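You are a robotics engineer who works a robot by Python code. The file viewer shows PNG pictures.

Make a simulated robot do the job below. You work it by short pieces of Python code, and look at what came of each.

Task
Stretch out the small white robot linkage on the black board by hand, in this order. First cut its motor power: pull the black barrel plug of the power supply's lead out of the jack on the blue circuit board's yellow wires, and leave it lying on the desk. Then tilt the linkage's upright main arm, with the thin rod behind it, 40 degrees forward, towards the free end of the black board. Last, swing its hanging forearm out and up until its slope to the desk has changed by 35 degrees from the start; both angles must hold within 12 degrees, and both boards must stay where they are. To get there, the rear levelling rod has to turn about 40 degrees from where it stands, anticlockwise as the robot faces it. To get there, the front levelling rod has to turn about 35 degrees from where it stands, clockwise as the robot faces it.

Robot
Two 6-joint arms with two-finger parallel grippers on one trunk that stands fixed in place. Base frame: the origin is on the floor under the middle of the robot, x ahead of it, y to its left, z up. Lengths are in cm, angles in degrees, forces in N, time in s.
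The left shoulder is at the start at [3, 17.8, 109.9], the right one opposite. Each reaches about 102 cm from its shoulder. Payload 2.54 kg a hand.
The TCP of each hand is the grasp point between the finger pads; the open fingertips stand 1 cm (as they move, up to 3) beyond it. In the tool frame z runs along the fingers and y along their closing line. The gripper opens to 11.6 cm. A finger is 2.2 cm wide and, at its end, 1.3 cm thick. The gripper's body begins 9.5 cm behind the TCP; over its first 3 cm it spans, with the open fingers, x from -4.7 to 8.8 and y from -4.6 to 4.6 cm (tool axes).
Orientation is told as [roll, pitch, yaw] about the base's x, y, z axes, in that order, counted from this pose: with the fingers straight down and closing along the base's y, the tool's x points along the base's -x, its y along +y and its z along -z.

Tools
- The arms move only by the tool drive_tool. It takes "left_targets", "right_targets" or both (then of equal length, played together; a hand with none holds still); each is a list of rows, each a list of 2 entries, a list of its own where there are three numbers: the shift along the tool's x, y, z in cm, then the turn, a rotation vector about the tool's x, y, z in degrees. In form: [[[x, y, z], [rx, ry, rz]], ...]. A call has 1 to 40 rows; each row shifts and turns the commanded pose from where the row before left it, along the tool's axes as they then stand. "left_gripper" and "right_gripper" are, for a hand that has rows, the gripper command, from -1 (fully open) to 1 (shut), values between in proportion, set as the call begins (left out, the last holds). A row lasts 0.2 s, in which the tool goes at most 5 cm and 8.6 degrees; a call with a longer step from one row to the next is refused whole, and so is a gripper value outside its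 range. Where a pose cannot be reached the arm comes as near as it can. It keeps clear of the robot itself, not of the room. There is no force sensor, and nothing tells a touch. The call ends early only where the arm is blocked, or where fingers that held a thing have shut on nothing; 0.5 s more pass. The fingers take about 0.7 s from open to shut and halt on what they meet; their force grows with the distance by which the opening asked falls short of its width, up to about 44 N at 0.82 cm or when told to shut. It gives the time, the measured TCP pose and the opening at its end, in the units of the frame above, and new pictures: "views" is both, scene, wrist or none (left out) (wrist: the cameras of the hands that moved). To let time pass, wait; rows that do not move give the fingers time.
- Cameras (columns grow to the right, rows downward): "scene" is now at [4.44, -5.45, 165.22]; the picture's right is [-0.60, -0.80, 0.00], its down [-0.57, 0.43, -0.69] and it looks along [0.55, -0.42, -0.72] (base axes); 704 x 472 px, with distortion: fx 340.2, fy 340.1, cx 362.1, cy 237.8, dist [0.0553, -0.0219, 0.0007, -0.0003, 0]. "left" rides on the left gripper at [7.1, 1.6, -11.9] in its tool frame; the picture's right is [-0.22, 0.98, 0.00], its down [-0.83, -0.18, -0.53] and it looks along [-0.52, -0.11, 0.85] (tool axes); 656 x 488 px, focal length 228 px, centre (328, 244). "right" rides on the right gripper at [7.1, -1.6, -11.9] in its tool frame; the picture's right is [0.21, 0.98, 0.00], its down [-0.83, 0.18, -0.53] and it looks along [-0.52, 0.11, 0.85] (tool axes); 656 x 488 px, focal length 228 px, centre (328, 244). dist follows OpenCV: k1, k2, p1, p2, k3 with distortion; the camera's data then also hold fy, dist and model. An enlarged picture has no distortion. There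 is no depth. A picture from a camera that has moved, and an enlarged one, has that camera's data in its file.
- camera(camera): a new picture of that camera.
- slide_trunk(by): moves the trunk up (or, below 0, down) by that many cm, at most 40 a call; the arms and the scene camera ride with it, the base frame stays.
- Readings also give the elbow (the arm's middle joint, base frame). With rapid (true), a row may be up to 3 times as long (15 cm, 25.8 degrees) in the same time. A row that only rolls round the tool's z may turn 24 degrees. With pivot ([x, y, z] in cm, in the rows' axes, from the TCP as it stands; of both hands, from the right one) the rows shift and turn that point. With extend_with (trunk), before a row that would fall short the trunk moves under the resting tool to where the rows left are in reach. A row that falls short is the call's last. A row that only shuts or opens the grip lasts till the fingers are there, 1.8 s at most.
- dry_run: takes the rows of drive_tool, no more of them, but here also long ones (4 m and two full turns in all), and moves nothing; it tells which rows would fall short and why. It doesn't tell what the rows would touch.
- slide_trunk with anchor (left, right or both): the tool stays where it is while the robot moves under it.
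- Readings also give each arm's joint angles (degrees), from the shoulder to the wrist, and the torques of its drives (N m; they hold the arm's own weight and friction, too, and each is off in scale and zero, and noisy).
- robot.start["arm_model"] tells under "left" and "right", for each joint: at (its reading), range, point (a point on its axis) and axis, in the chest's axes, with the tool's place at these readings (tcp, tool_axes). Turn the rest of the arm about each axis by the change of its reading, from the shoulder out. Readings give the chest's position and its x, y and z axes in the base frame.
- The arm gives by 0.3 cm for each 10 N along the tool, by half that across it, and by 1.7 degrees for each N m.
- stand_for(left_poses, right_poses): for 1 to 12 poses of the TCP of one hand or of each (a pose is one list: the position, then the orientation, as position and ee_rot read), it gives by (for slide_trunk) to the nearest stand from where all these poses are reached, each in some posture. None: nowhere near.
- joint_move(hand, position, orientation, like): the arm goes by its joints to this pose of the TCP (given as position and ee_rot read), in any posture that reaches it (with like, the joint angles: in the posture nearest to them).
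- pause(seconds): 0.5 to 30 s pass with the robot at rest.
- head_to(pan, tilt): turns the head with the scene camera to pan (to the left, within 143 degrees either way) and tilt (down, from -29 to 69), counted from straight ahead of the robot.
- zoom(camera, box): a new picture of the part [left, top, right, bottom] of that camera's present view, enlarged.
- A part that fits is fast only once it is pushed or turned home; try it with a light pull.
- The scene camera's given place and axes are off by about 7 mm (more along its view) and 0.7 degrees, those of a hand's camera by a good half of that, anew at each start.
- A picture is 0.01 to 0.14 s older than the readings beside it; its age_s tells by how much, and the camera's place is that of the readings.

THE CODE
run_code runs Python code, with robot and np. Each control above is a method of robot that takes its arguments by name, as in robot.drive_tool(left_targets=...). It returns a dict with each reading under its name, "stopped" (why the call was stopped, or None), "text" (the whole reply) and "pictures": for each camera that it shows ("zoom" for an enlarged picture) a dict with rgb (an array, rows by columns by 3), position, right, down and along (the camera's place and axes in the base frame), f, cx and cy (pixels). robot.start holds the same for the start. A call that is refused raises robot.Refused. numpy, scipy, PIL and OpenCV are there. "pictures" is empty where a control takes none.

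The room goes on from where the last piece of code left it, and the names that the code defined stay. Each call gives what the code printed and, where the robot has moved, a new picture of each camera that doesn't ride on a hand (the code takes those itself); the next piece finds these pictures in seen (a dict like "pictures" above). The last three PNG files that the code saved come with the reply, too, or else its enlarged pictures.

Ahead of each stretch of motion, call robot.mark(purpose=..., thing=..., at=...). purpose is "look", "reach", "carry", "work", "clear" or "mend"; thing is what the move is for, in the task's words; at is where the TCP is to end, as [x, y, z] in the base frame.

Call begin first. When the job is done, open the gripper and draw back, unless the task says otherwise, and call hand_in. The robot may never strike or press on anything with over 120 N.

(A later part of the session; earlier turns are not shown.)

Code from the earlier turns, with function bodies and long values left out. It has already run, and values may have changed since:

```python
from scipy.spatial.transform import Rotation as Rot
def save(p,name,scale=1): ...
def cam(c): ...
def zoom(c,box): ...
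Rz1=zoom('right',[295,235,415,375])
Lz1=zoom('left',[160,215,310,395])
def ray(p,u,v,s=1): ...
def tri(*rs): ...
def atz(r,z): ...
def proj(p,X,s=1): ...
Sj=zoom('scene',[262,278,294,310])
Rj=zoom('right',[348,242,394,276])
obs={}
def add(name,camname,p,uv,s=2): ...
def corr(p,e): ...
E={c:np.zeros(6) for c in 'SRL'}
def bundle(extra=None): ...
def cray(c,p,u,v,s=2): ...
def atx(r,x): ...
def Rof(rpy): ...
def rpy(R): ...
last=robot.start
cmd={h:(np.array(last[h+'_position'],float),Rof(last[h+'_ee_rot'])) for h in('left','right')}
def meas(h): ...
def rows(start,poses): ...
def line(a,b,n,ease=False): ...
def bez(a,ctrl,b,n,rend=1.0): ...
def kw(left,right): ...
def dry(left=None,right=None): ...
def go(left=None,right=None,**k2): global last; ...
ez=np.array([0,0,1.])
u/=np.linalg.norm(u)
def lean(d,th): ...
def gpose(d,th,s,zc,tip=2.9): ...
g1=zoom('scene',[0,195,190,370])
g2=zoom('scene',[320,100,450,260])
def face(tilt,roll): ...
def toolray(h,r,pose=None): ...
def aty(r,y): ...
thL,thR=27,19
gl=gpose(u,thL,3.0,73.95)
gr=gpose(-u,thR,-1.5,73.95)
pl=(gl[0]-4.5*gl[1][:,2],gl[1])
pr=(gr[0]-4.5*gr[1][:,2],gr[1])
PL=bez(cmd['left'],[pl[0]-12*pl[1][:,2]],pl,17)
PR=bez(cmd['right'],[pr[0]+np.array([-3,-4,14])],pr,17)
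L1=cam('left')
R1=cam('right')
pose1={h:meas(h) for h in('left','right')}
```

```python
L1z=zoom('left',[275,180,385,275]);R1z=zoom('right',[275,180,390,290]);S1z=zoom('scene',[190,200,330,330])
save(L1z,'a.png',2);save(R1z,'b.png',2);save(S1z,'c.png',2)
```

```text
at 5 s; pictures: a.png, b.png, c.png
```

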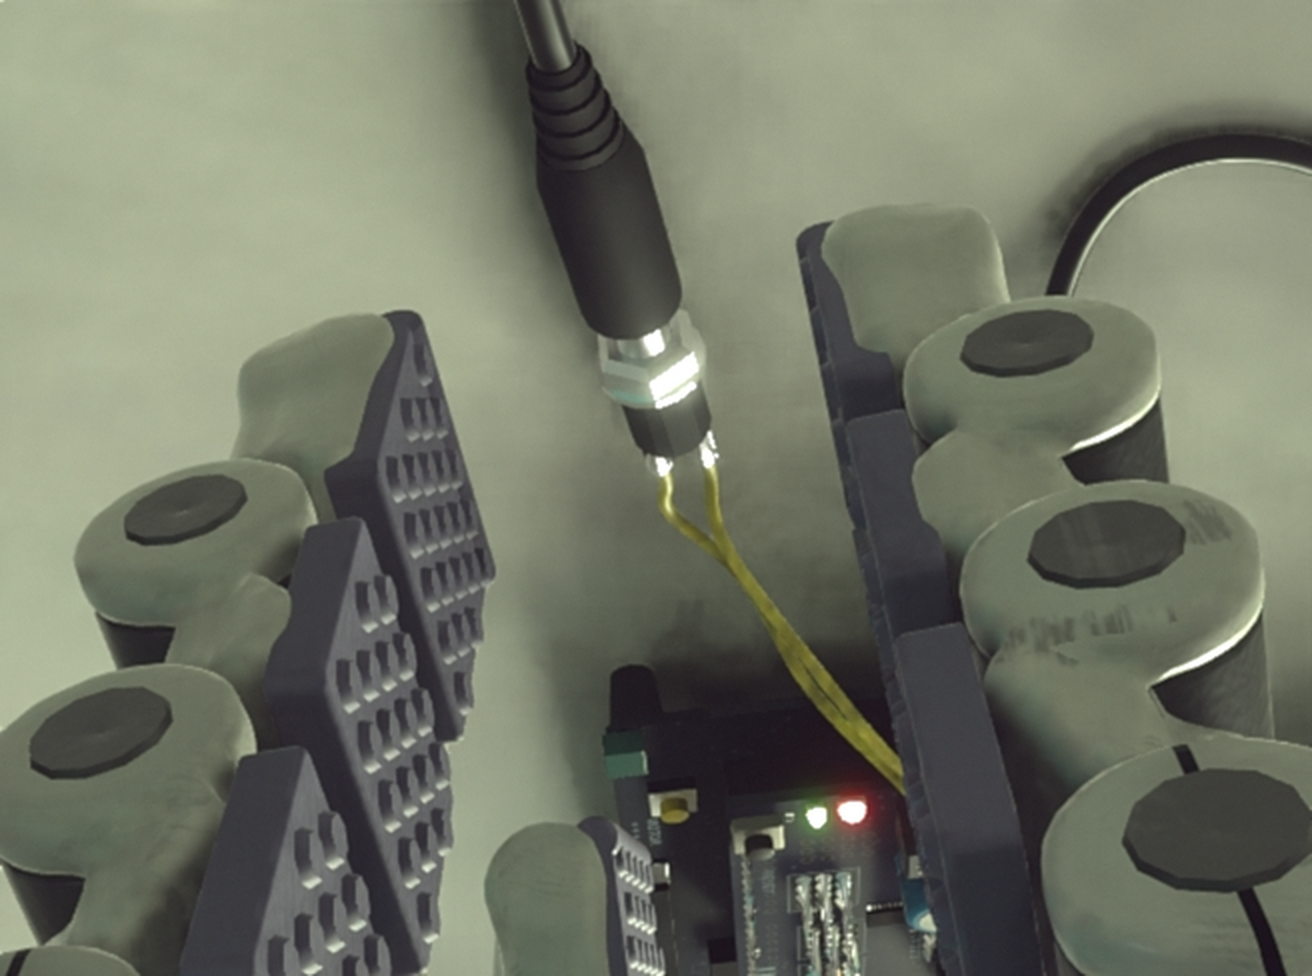

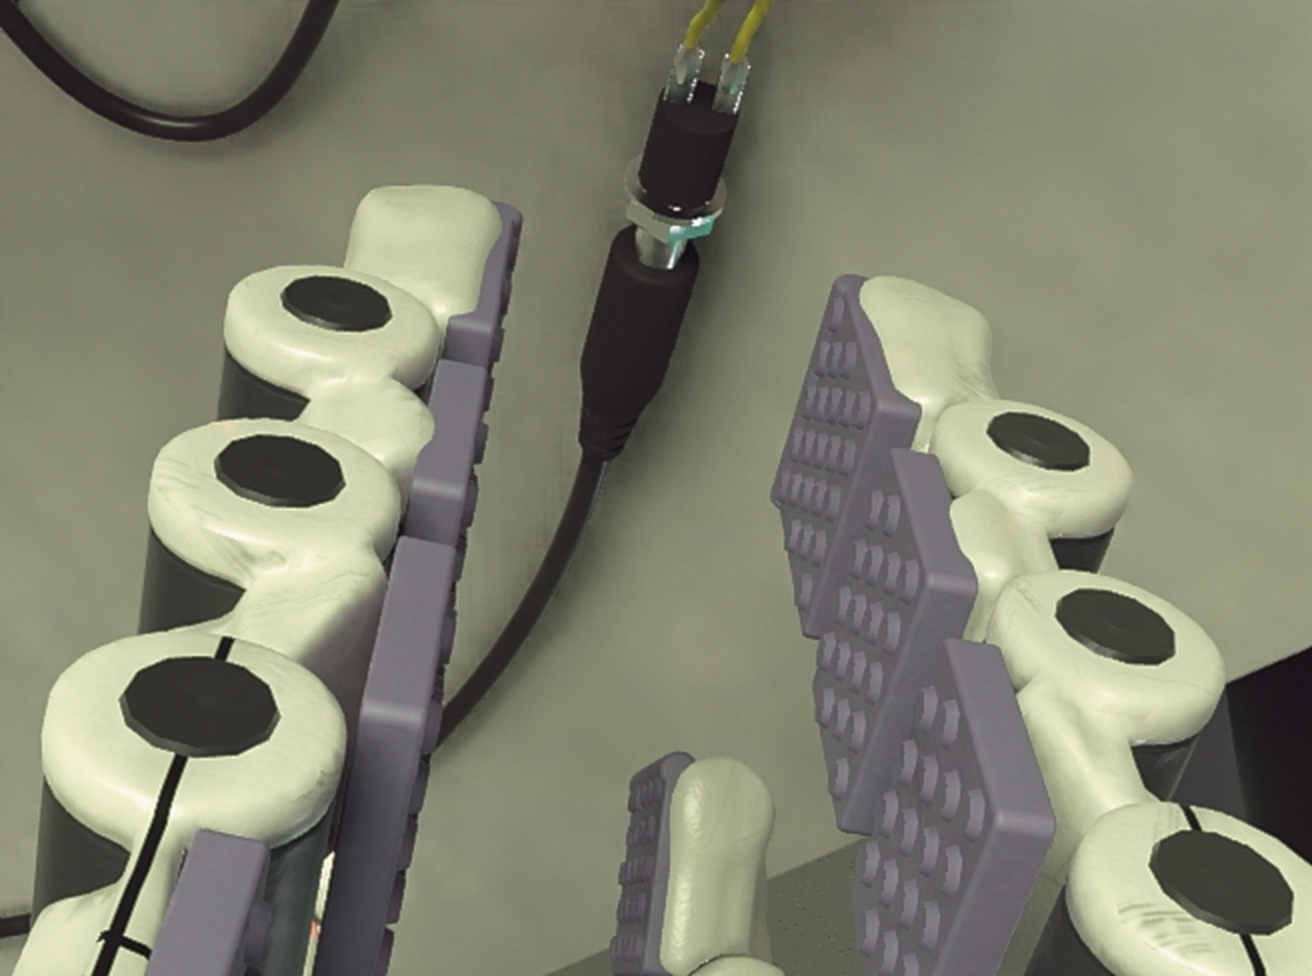

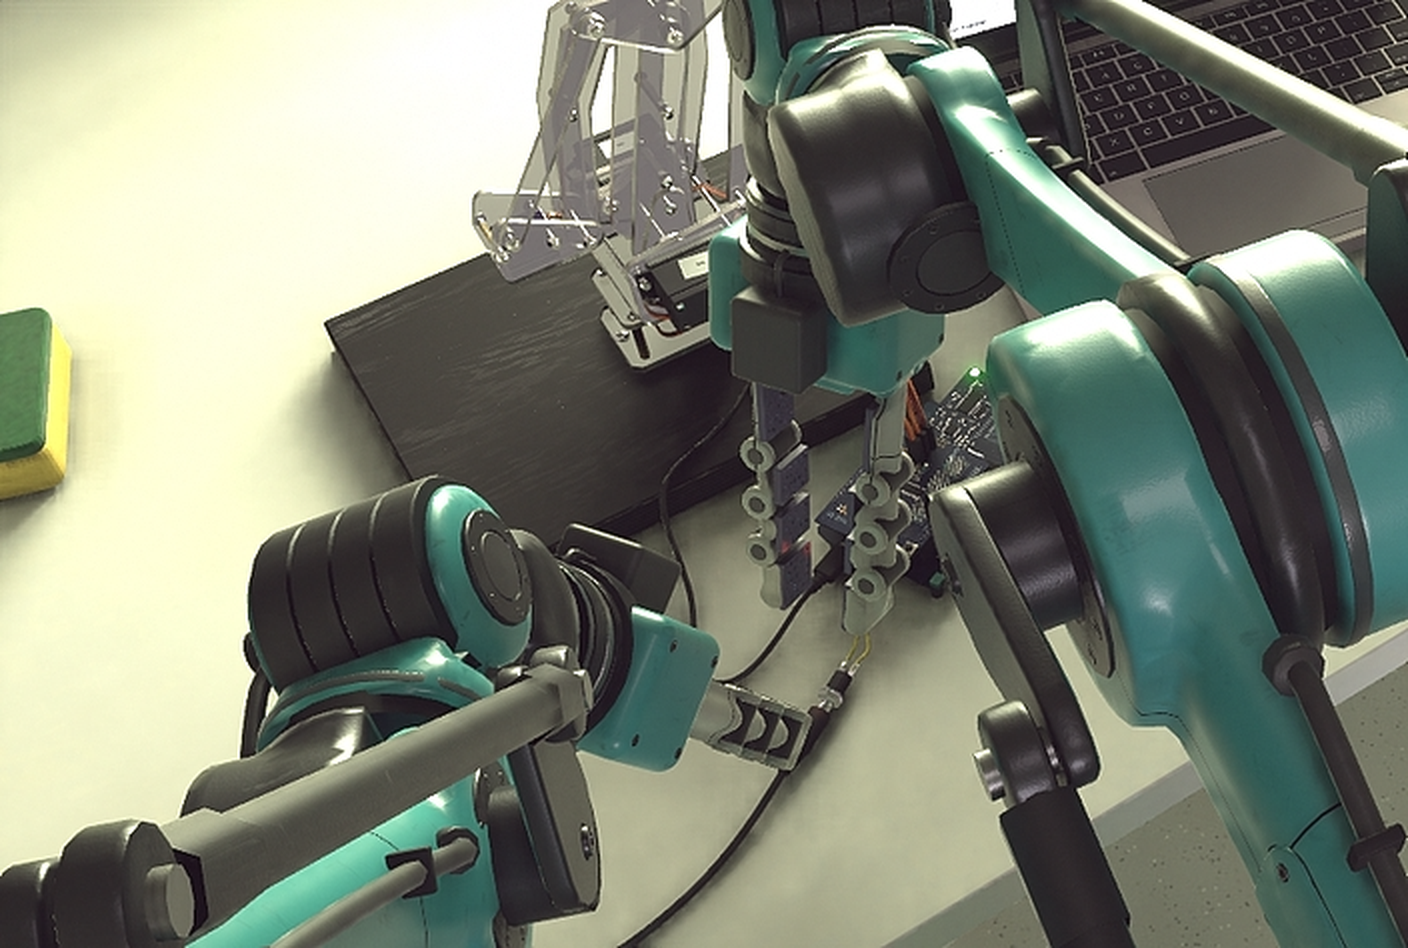

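```python
for k,uv in {'relief_end':(555,60),'nut':(652,355),'tabA':(665,476),'tabB':(711,466)}.items(): add(k,'L',L1z,uv)
for k,uv in {'jack_back':(699,110),'nut':(674,195),'tabA':(740,58),'tabB':(693,44),'plug_front':(655,255)}.items(): add(k,'R',R1z,uv)
add('b_nl','L',L1,(1056,360));add('b_nl0','L',L1,(1036,331));add('b_fl','L',L1,(1245,435));add('b_nl','R',R1,(264,358))
add('btn','L',L1z,(627,765));add('btn','R',R1,(760,276))
# fingertip corners seen from both hands
add('Ltip_in','L',L1z,(494,579));add('Ltip_in','R',R1z,(667,755))
add('Rtip_in','R',R1z,(772,499));add('Rtip_in','L',L1z,(609,819))
add('Ltip_out','L',L1z,(417,312));add('Ltip_out','R',R1z,(632,778))
add('Rtip_out','R',R1z,(838,276));add('Rtip_out','L',L1z,(650,852))
def symm(EE,out):
    r=[]
    for h,c,p,prs in (('left','L',L1z,[((185,510),(1027,343)),((100,733),(1106,543))]),('right','R',R1z,[((336,304),(1038,441)),((280,470),(1115,626)),((200,706),(1221,881))])):
        for a_,b_ in prs:
            ra=toolray(h,ray(corr(p,EE[c]),*a_,2),pose1[h]);rb=toolray(h,ray(corr(p,EE[c]),*b_,2),pose1[h])
            m=np.array([1,-1,1]);P,e=tri(ra,(rb[0]*m,rb[1]*m));r.append(e[0]/0.02)
    for h,c in(('left','L'),('right','R')):
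        p,R=pose1[h];a_=R.T@(out[c+'tip_in']-p);b_=R.T@(out[c+'tip_out']-p);r.append((a_[0]+b_[0])/0.06)
    p,R=pose1['left'];a_=R.T@(out['Ltip_in']-p);p,R=pose1['right'];b_=R.T@(out['Rtip_in']-p)
    r+=[(a_[2]-b_[2])/.06,(abs(a_[1])-1.36)/.06,(abs(b_[1])-1.36)/.06]
    return r
X=bundle(symm);print(E)
for k in X: print(k,X[k],tri(*[ray(corr(p,E[c]),*uv,s) for c,p,uv,s in obs[k]])[1])
for h,c in(('left','L'),('right','R')):
    p,R=pose1[h];print(h,R.T@(X[c+'tip_in']-p),R.T@(X[c+'tip_out']-p))
```

```text
{'S': array([-0.32,  0.34, -1.63, -0.07,  0.43, -0.31]), 'R': array([-0.12, -0.18, -0.72,  0.02, -0.18,  0.15]), 'L': array([-0.35, -0.33, -0.38, -0.34,  0.15,  0.1 ])}
relief_end [ 66.57 -18.03  74.52] [0.05 0.06 0.03 0.01]
plug_front [ 68.37 -20.77  74.49] [0.02 0.05 0.03 0.03]
nut [ 68.83 -21.47  74.46] [0.03 0.02 0.04 0.03 0.01]
jack_back [ 69.46 -22.47  74.5 ] [0.02 0.03 0.02 0.03]
tabA [ 69.71 -23.19  74.56] [0.01 0.01 0.01 0.01 0.03]
tabB [ 70.12 -22.96  74.53] [0.01 0.03 0.04 0.02 0.02]
wrist_piv [ 90.77 -22.5   84.38] [0.01 0.01 0.03]
wrist_mid [ 90.77 -21.    85.11] [0.01 0.01 0.01]
frod_low [ 90.15 -19.22  86.7 ] [0.05 0.08 0.03]
wrist_front [ 90.9  -18.71  85.52] [0.01 0.01 0.01]
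main_mid [ 90.63 -27.48  89.62] [0.04 0.02 0.06]
main_low [ 90.7  -26.61  85.78] [0.01 0.   0.01]
horn [ 90.32 -26.32  84.53] [0.05 0.03 0.02]
fore_mid [ 91.36 -23.61  91.11] [0.07 0.05 0.08]
servo_tl [ 86.06 -24.39  82.83] [0.01 0.   0.01]
servo_bl [ 86.03 -24.37  81.45] [0.02 0.01 0.01]
servo_tr [ 85.99 -27.83  82.83] [0.01 0.01]
servo_br [ 85.95 -27.83  81.46] [0. 0.]
rrod_low [ 88.61 -29.34  84.17] [0.01 0.01]
base_scr_l [ 92.34 -22.84  76.29] [0.01 0.01]
base_scr_r [ 90.77 -30.83  76.49] [0.02 0.02]
st_near [ 90.5  -23.15  79.16] [0.04 0.04]
st_far [ 94.11 -23.22  79.14] [0.01 0.01]
b_nl [ 82.86 -11.23  75.72] [0.09 0.05 0.09 0.05 0.07]
b_nl0 [ 82.87 -11.17  74.03] [0.05 0.02 0.03 0.01]
b_fl [102.47 -11.64  75.73] [0.01 0.03 0.05 0.05]
b_fr [101.77 -34.5   75.87] [0.02 0.02]
led [ 81.39 -35.85  74.82] [0. 0.]
btn [ 71.2  -28.18  75.1 ] [0.04 0.06 0.06 0.04 0.02]
Ltip_in [ 66.05 -19.02  79.04] [0.02 0.02]
Rtip_in [ 68.36 -22.56  79.02] [0. 0.]
Ltip_out [ 64.97 -17.32  78.06] [0.02 0.02]
Rtip_out [ 69.56 -24.34  78.38] [0.01 0.01]
left [-1.11 -1.42  2.99] [ 1.13 -1.4   2.93]
right [-1.14  1.44  3.01] [1.09 1.4  2.93]
at 5 s; pictures: none, as the robot has not moved
```

```python
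m=np.array([1,-1,1])
for a_,b_ in (((733,298),(797,314)),((733,375),(799,395))):
    ra=toolray('right',cray('S',S1z,*a_));rb=toolray('right',cray('S',S1z,*b_));print(tri(ra,(rb[0]*m,rb[1]*m)))
a=X['relief_end']-X['jack_back'];u=np.array([a[0],a[1],0]);u/=np.linalg.norm(u);N=X['nut'].copy();print(u,N)
DESK=74.0
gr=gpose(-u,9,-1.75,DESK+0.05,2.97);gl=gpose(u,37,2.6,DESK+0.2,2.97)
print(gr[0],gl[0])
for g in(gr,gl): print([( (g[0]+g[1]@np.array(v)-N)@u,(g[0]+g[1]@np.array(v))[2]) for v in([-4.7,0,-9.5],[8.8,0,-9.5],[-1.1,0,3],[-1.4,0,0.5])])
hl=(gl[0]-2.0*gl[1][:,2],gl[1])
dry(line(cmd['left'],hl,4)+line(hl,gl,2),line(cmd['right'],gr,4)+line(gr,(gr[0]+0.6*ez,gr[1]),2))
```

```text
(array([ -4.6 ,  -1.38, -14.14]), array([0.05, 0.05]))
(array([ -4.57,  -1.46, -10.58]), array([0.01, 0.01]))
[-0.55  0.84  0.  ] [ 68.83 -21.47  74.46]
[ 69.44 -22.42  77.16] [ 66.91 -18.53  77.23]
[(np.float64(2.0278545964001204), np.float64(87.2737935044547)), (np.float64(-11.305938001634235), np.float64(85.16192822641158)), (np.float64(0.4276073832605122), np.float64(74.36452517287064)), (np.float64(0.33282772283847506), np.float64(76.88067636387056))]
[(np.float64(5.47254738043175), np.float64(87.64951194457163)), (np.float64(16.2541267660702), np.float64(79.52500913201898)), (np.float64(0.824947427201401), np.float64(75.5000339856331)), (np.float64(2.0898943320673355), np.float64(77.67716726769694))]
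left_targets 6 max step 1.0 cm 2.5 deg
right_targets 6 max step 1.1 cm 2.5 deg
every row is in reach
at 5 s; pictures: scene
```

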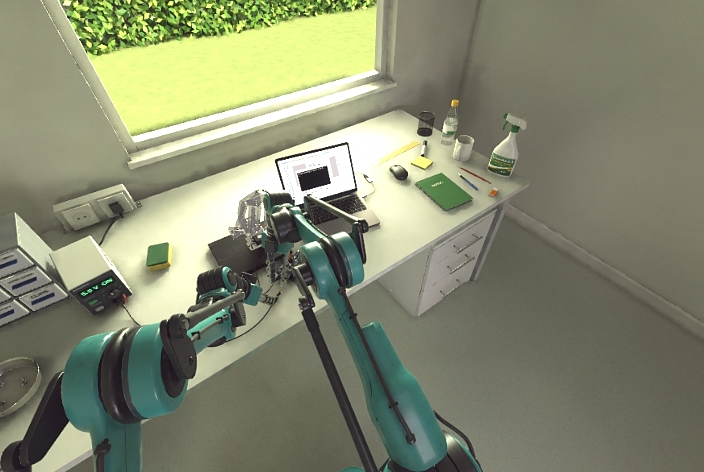

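```python
robot.mark(purpose='reach',thing="jack on the yellow wires",at=gr[0].tolist())
go(line(cmd['left'],hl,5,True),line(cmd['right'],gr,5,True))
def tips(h):
    p,R=meas(h);n=np.cross(ez,u)
    for v in([1.1,0,2.97],[-1.1,0,2.97]):
        c=p+R@np.array(v);print(h,'corner s %.2f lat %.2f z %.2f'%((c-N)@u,(c-N)@n,c[2]))
tips('left');tips('right')
L2z=zoom('left',[275,190,385,290]);R2z=zoom('right',[275,175,390,275])
save(L2z,'a.png',2);save(R2z,'b.png',2)
```

```text
t 6.5 stopped None
left [ 66.2  -17.23  78.99] [0.3, -37.1, -56.8] open 2.65 err [-0.05  0.3   0.16] [ 0.05 -0.26  0.27] 
   q [-22.6, 62.4, 0.0, 146.8, 22.7, 59.8, -40.5] tq [0.8, -21.33, 0.3, -6.16, 1.03, -0.98, -0.3]
right [ 69.48 -22.21  77.5 ] [0.0, -8.8, 123.0] open 2.65 err [0.04 0.21 0.34] [-0.17 -0.11 -0.11] 
   q [6.3, 68.9, 0.0, 128.9, 6.9, 95.3, -129.1] tq [-1.42, -24.63, 1.3, -14.6, 0.2, 0.02, 0.13]
left corner s 4.08 lat -0.13 z 75.96
left corner s 2.32 lat -0.14 z 77.28
right corner s -1.61 lat -0.14 z 74.40
right corner s 0.57 lat -0.15 z 74.73
at 7 s; pictures: scene, a.png, b.png
```

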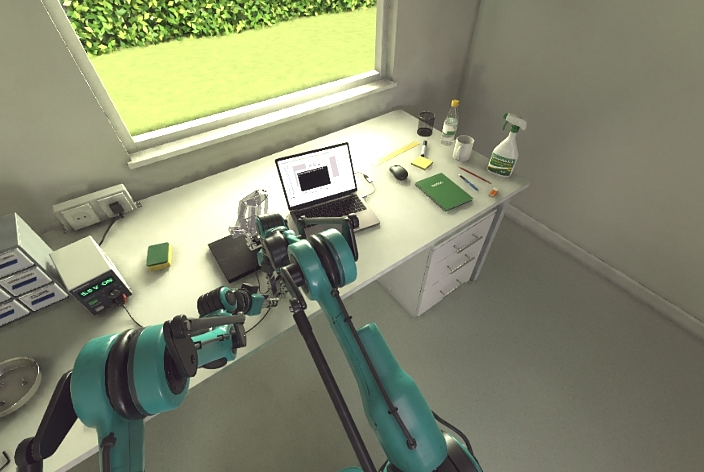

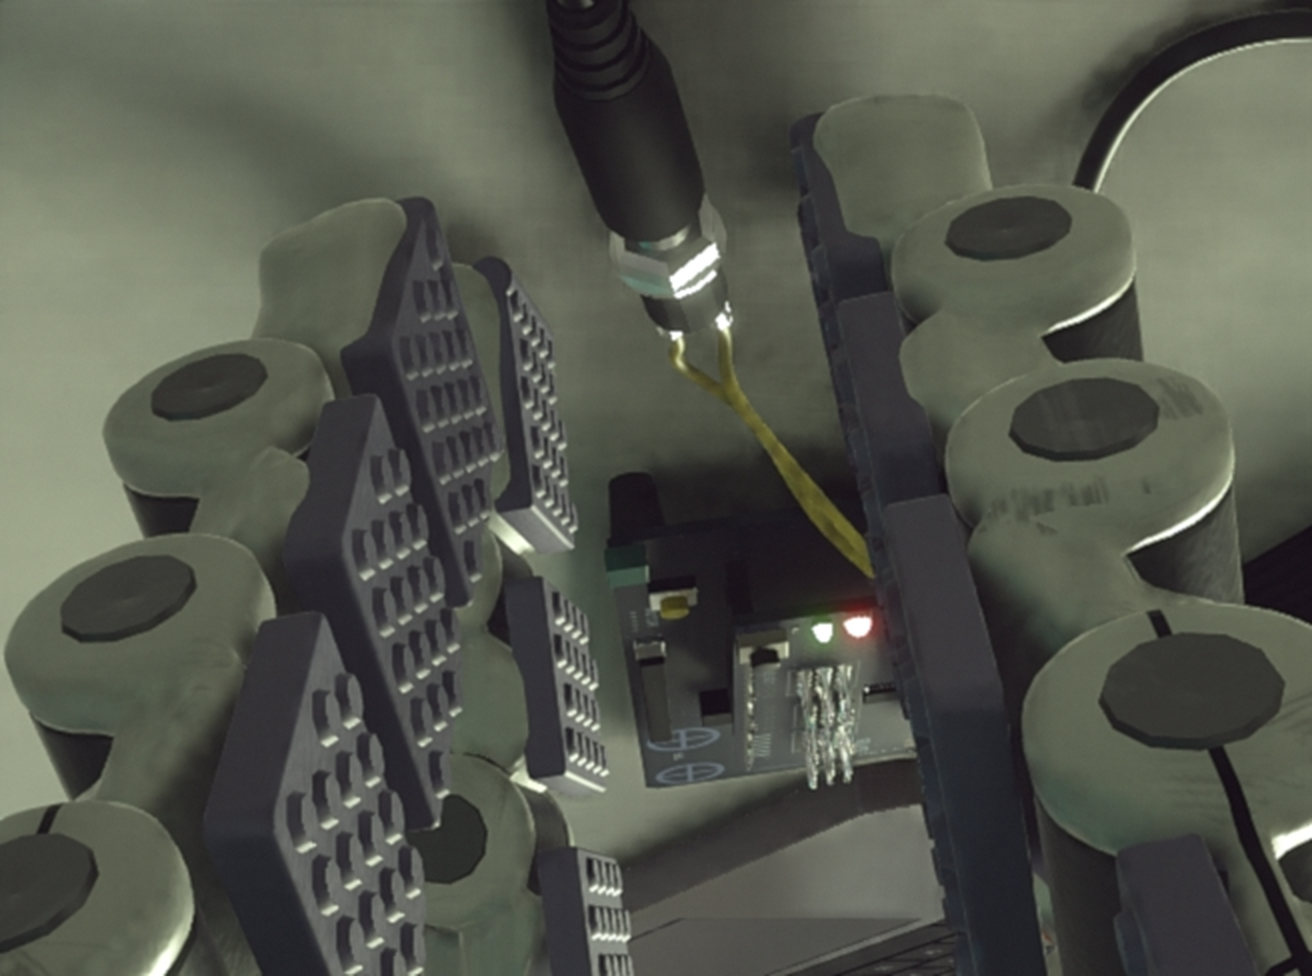

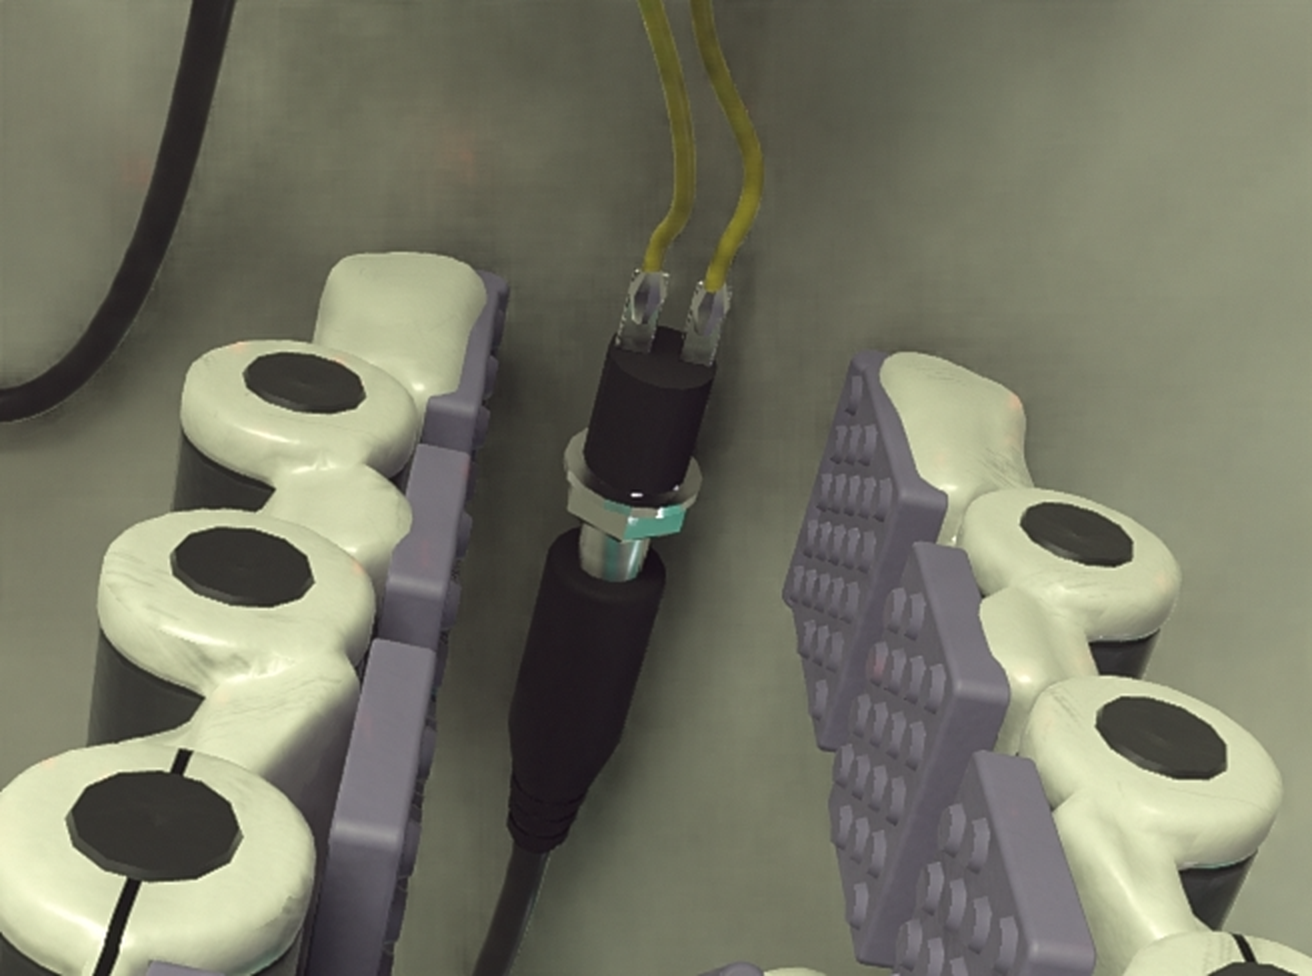

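```python
for n,a_,b_ in(('nut',(668,240),(630,485)),('tabA',(676,337),(714,289)),('tabB',(724,327),(652,270)),('Rtip',(509,262),(783,600))):
    P,e=tri(cray('L',L2z,*a_),cray('R',R2z,*b_));print(n,P,e,(P-N)@u,(P-N)@np.cross(ez,u))
print(tri(cray('R',R1z,699,110),cray('R',R2z,662,358),cray('R',Rj,550,555)))
p=corr(R2z,E['R']);print('flange dia',np.hypot(134,22)/2/p['f']*((N-0.2*u-p['position'])@p['along']),'body',np.hypot(106,18)/2/p['f']*((N-1.2*u-p['position'])@p['along']))
print('usb loop',tri(cray('L',L1z,1240,145),cray('R',R1z,180,128)))
print('foot',tri(cray('L',L1z,632,670),cray('R',Rz1,593,190),cray('S',Sj,1135,100)))
```

```text
nut [ 68.84 -21.48  74.46] [0.01 0.01] -0.005681151726137517 -0.005056780247286674
tabA [ 69.7  -23.21  74.52] [0.01 0.01] -1.9274735214401018 0.2172340624007349
tabB [ 70.12 -22.98  74.5 ] [0.01 0.01] -1.9660963820024089 -0.2650815237787476
Rtip [ 67.3  -21.7   74.71] [0.03 0.03] 0.6439137736905404 1.3991243132176063
(array([ 69.48, -22.47,  74.47]), array([0.04, 0.03, 0.01]))
flange dia 1.0664089937167691 body 0.8130195245820604
usb loop (array([ 72.98, -17.75,  74.06]), array([0.27, 0.27]))
foot (array([ 71.43, -28.09,  73.82]), array([0.03, 0.03, 0.01]))
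at 7 s; pictures: none, as the robot has not moved
```

```python
DESK=73.9
def sync():
    for h in('left','right'): cmd[h]=meas(h)
sync()
gr=gpose(-u,8,-1.75,DESK+0.05,2.97)
robot.mark(purpose='reach',thing="jack on the yellow wires",at=gr[0].tolist())
go(None,line(cmd['right'],gr,1));tips('right')
p,R=meas('right');zc=(p+R@np.array([1.1,0,2.97]))[2]
if zc<74.12:
    go(None,[cmd['right']],right_gripper=1);tips('right')
L2z=zoom('left',[275,190,385,290]);R2z=zoom('right',[275,175,390,275])
save(L2z,'a.png',2);save(R2z,'b.png',2)
```

```text
t 7.3 stopped None
left [ 66.18 -17.21  79.  ] [0.4, -37.0, -57.0] open 2.65 err [-0.02  0.02  0.01] [ 0.13 -0.01 -0.14] 
   q [-22.6, 62.5, 0.0, 146.9, 22.7, 59.8, -40.5] tq [2.23, -21.5, 0.35, -6.51, 0.96, -0.85, -0.24]
right [ 69.27 -22.58  77.12] [-0.1, -8.2, 123.1] open 2.65 err [-0.15 -0.21  0.08] [ 0.22  0.03 -0.02] 
   q [6.3, 69.1, 0.0, 129.5, 6.4, 94.9, -129.1] tq [1.26, -22.96, 1.01, -12.68, -0.28, 0.14, 0.12]
right corner s -1.83 lat 0.23 z 74.02
right corner s 0.34 lat 0.23 z 74.34
t 8.3 stopped None
left [ 66.18 -17.25  78.99] [0.4, -37.0, -57.0] open 2.65 err [-0.02 -0.02  0.  ] [ 0.13 -0.01 -0.14] 
   q [-22.6, 62.5, 0.0, 146.8, 22.7, 59.8, -40.5] tq [1.7, -22.08, 0.14, -6.66, 0.9, -0.97, -0.24]
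right [ 69.34 -22.52  76.95] [-0.1, -8.3, 123.0] open 1.07 err [-0.08 -0.15 -0.09] [ 0.31  0.08 -0.12] 
   q [6.4, 69.2, 0.0, 129.5, 6.4, 95.0, -129.2] tq [-1.08, -23.92, 1.04, -13.78, 0.37, 0.11, 0.12]
right corner s -1.82 lat 0.14 z 73.85
right corner s 0.36 lat 0.13 z 74.17
at 8 s; pictures: scene, a.png, b.png
```

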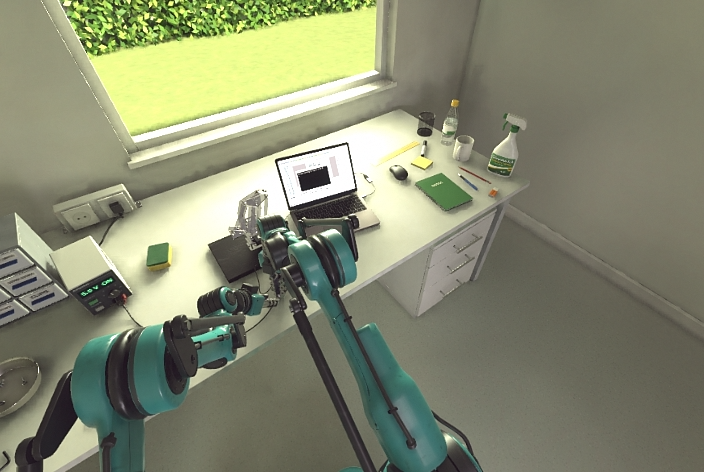

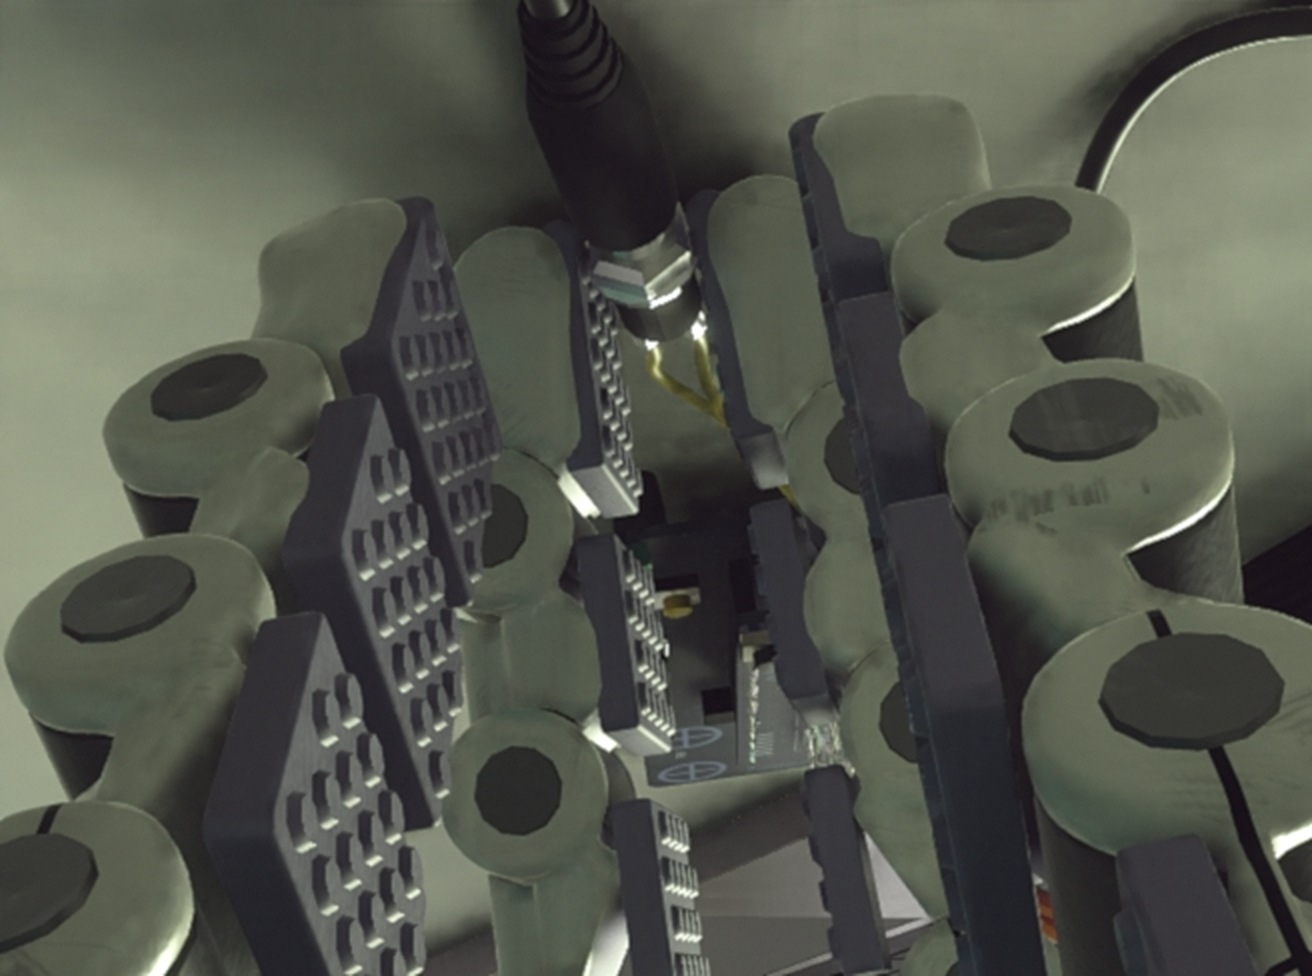

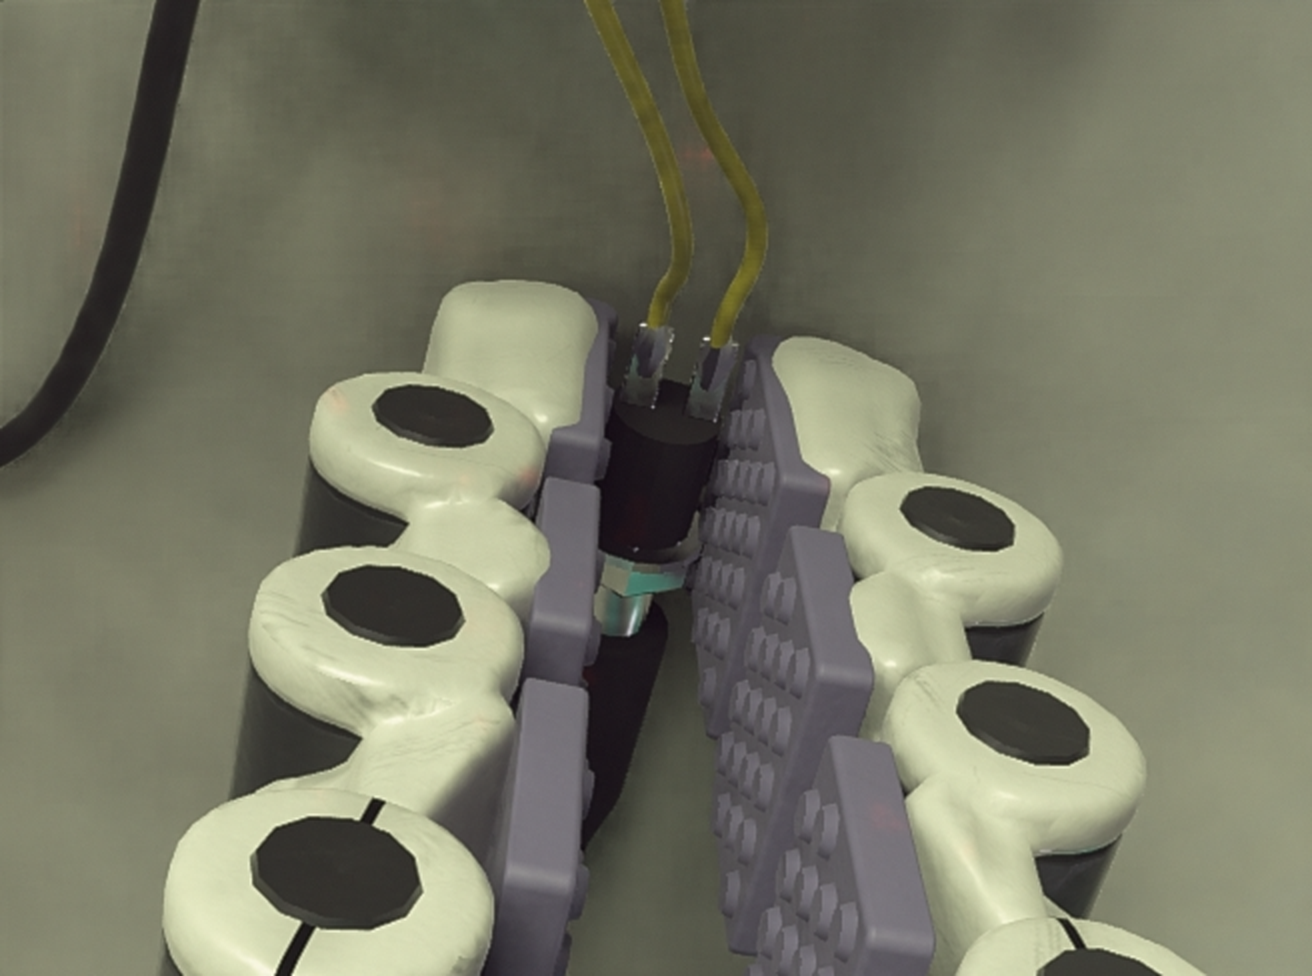

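```python
nl=np.cross(ez,u)
cmd['left']=((hl[0]+meas('left')[0])/2,hl[1])
gl=gpose(u,37,2.65,74.1,2.97);gl=(gl[0]+0.15*nl,gl[1])
robot.mark(purpose='reach',thing="black barrel plug",at=gl[0].tolist())
gr2=(cmd['right'][0]+0.65*ez,cmd['right'][1])
go(line(cmd['left'],gl,3,True),line(cmd['right'],gr2,3,True));tips('left');tips('right')
L3z=zoom('left',[275,175,385,275]);R3z=zoom('right',[275,175,390,275]);S3z=zoom('scene',[255,270,300,315])
save(L3z,'a.png',2);save(R3z,'b.png',2);save(S3z,'c.png',2)
```

```text
t 9.5 stopped None
left [ 66.74 -18.64  77.23] [0.4, -37.0, -57.0] open 2.65 err [-0.02 -0.06  0.1 ] [ 0.17 -0.27  0.13] 
   q [-23.5, 65.8, 0.0, 146.6, 22.3, 59.4, -39.6] tq [1.48, -22.03, 0.04, -5.91, 0.84, -1.05, -0.21]
right [ 69.28 -22.47  77.57] [-0.1, -8.3, 123.0] open 1.07 err [-0.14 -0.1  -0.12] [ 0.31  0.08 -0.12] 
   q [6.4, 68.3, 0.0, 129.2, 6.4, 95.0, -129.2] tq [-0.51, -24.36, 1.49, -14.99, 0.28, 0.1, 0.13]
left corner s 2.61 lat 0.18 z 74.20
left corner s 0.85 lat 0.19 z 75.52
right corner s -1.74 lat 0.16 z 74.47
right corner s 0.44 lat 0.16 z 74.79
at 9 s; pictures: scene, a.png, b.png, c.png
```

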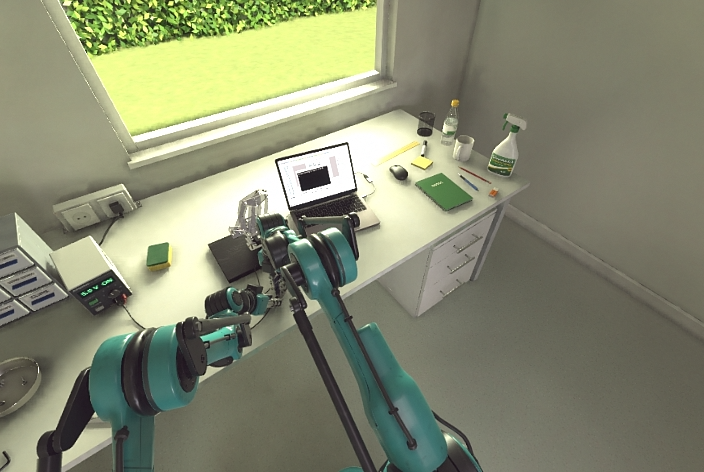

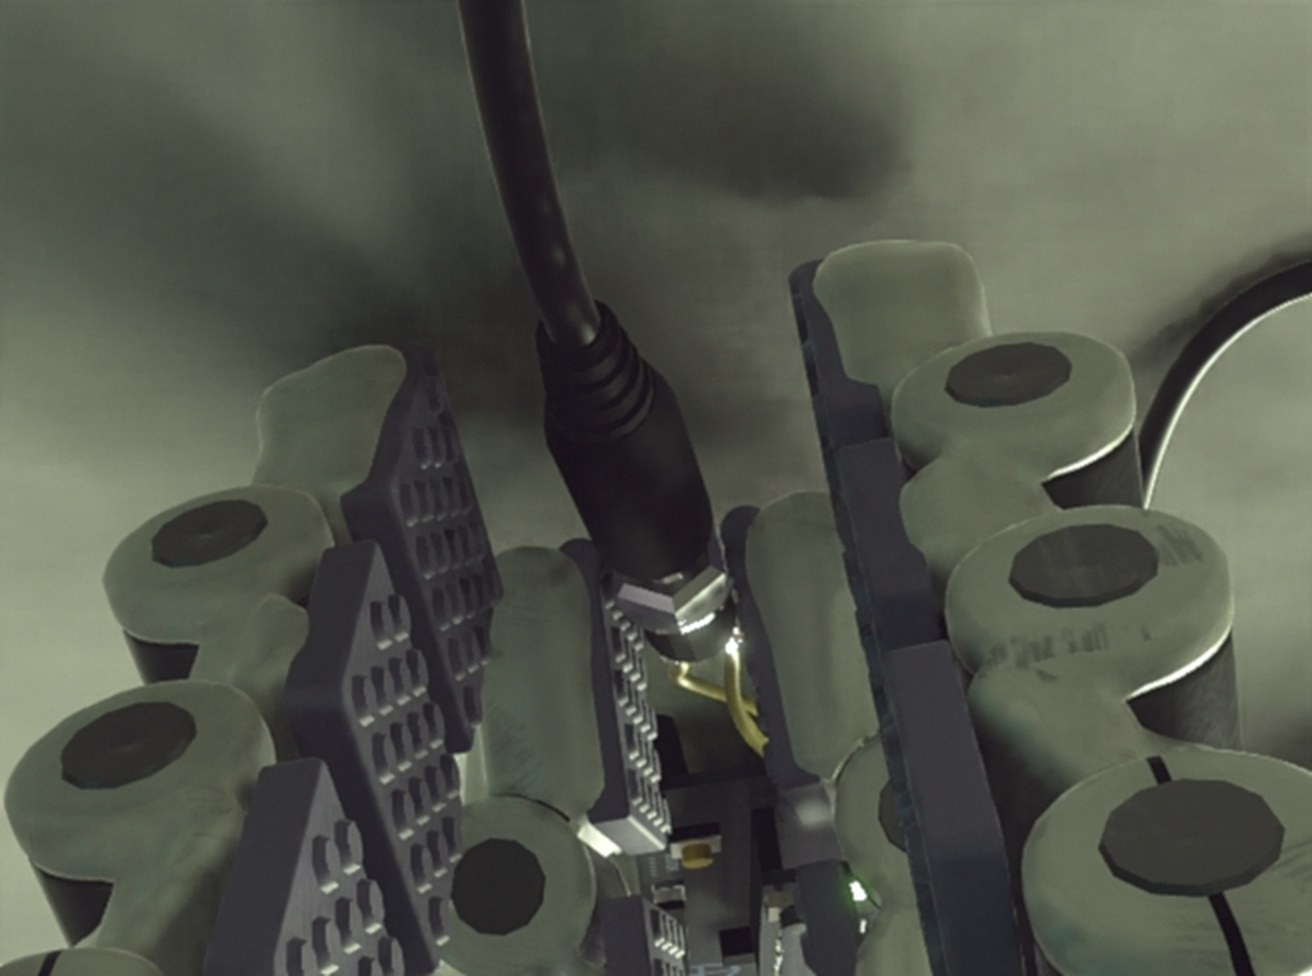

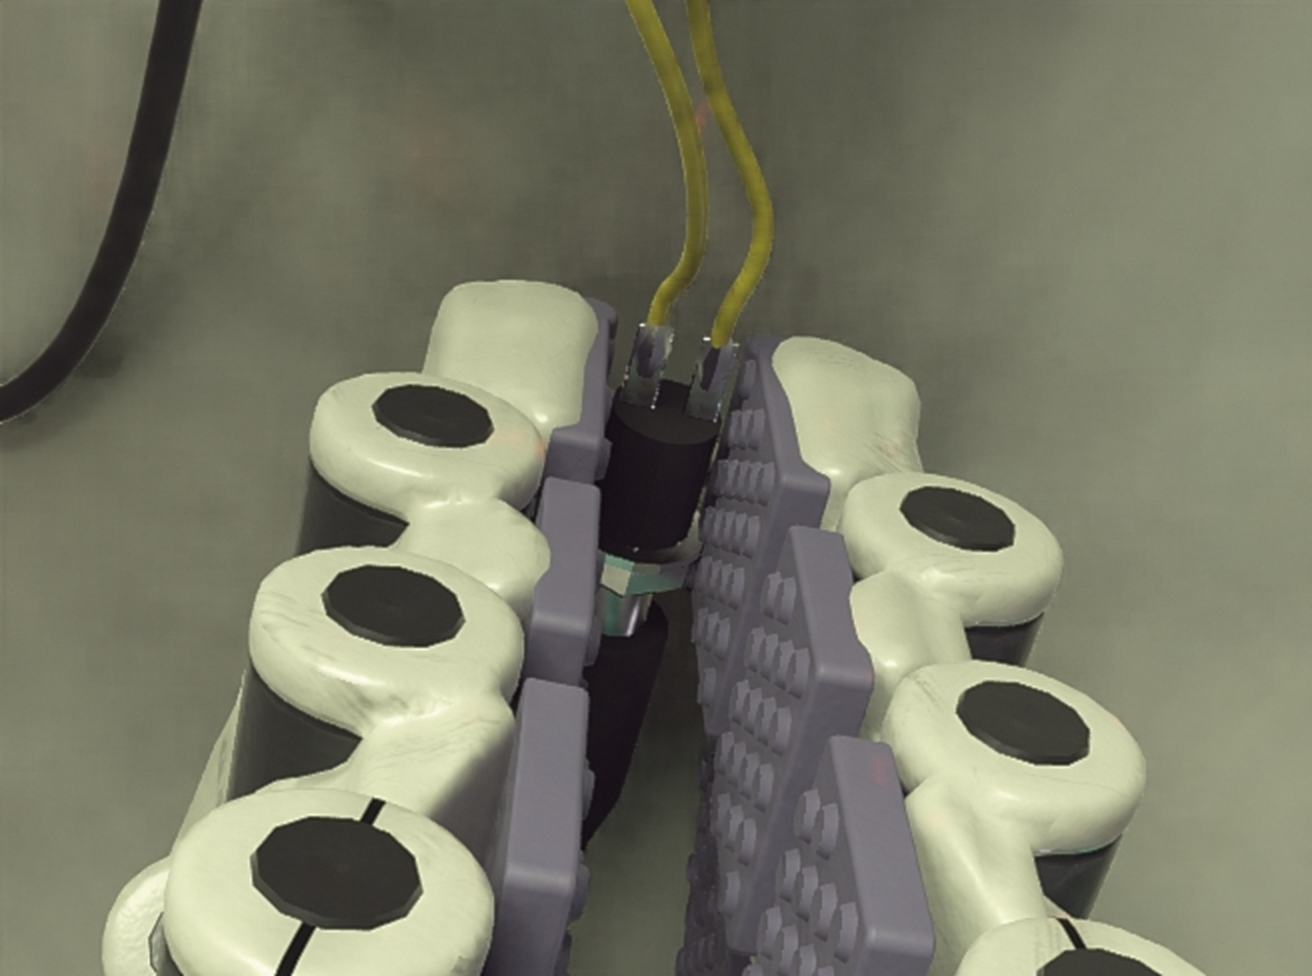

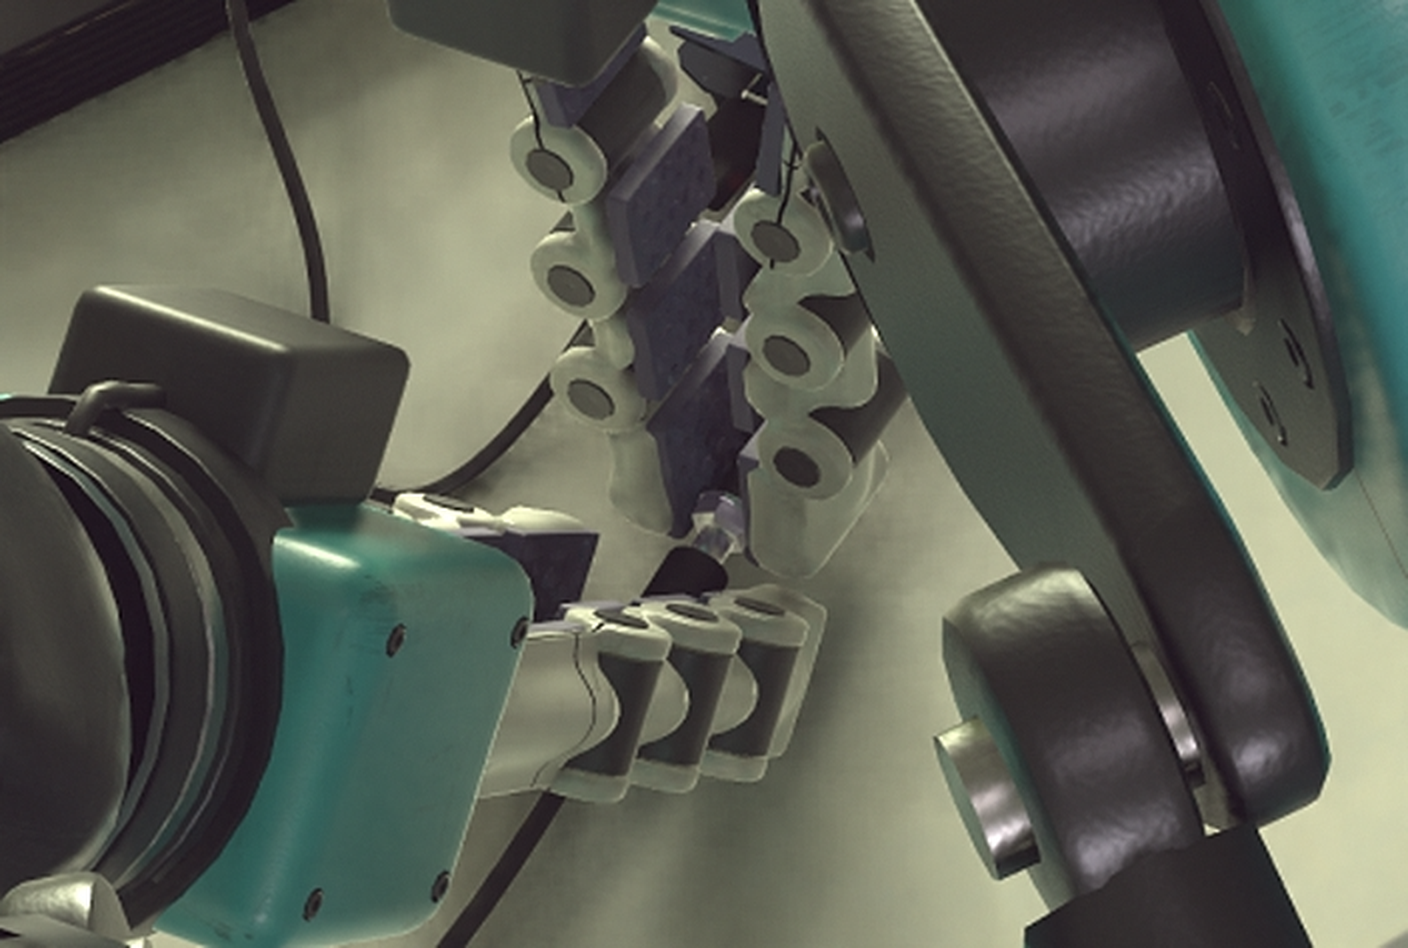

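```python
go([cmd['left']],None,left_gripper=1)
if 0.6<last['left_opening']<1.2:
    p0,Rl=cmd['left']
    robot.mark(purpose='work',thing="black barrel plug: pull it out of the jack",at=(p0+2.2*u).tolist())
    go([(p0+d*u,Rl) for d in(0.2,0.5,0.85,1.25,1.7,2.2)],None);tips('left');tips('right')
L3z=zoom('left',[275,175,385,290]);R3z=zoom('right',[250,110,410,275]);S3z=zoom('scene',[255,270,300,315])
save(L3z,'a.png',2);save(R3z,'b.png',2);save(S3z,'c.png',2)
```

```text
t 10.0 stopped None
left [ 66.76 -18.6   77.12] [0.4, -36.9, -57.1] open 1.03 err [ 0.   -0.02 -0.01] [ 0.26 -0.21  0.03] 
   q [-23.5, 65.7, 0.0, 146.7, 22.2, 59.5, -39.5] tq [2.23, -21.85, -0.32, -5.9, 0.75, -0.91, -0.24]
right [ 69.28 -22.45  77.58] [-0.1, -8.3, 123.0] open 1.07 err [-0.14 -0.08 -0.11] [ 0.31  0.08 -0.12] 
   q [6.4, 68.3, 0.0, 129.2, 6.5, 95.0, -129.1] tq [0.33, -24.81, 1.2, -14.73, 0.07, 0.1, 0.09]
t 11.7 stopped None
left [ 65.53 -16.72  77.17] [0.2, -36.9, -57.0] open 1.03 err [-0.03  0.01  0.04] [ 0.17 -0.08  0.01] 
   q [-22.3, 64.2, 0.0, 149.5, 22.8, 59.9, -40.8] tq [2.53, -21.97, 0.68, -5.78, 0.94, -0.9, -0.28]
right [ 69.4  -22.47  77.61] [-0.1, -8.3, 123.0] open 1.07 err [-0.02 -0.1  -0.08] [ 0.31  0.08 -0.12] 
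   q [6.4, 68.5, 0.0, 129.1, 6.4, 95.0, -129.2] tq [-0.76, -24.28, 1.39, -15.11, 0.27, 0.1, 0.16]
left corner s 4.88 lat 0.16 z 74.13
left corner s 3.12 lat 0.16 z 75.46
right corner s -1.81 lat 0.06 z 74.51
right corner s 0.37 lat 0.06 z 74.83
at 12 s; pictures: scene, a.png, b.png, c.png
```

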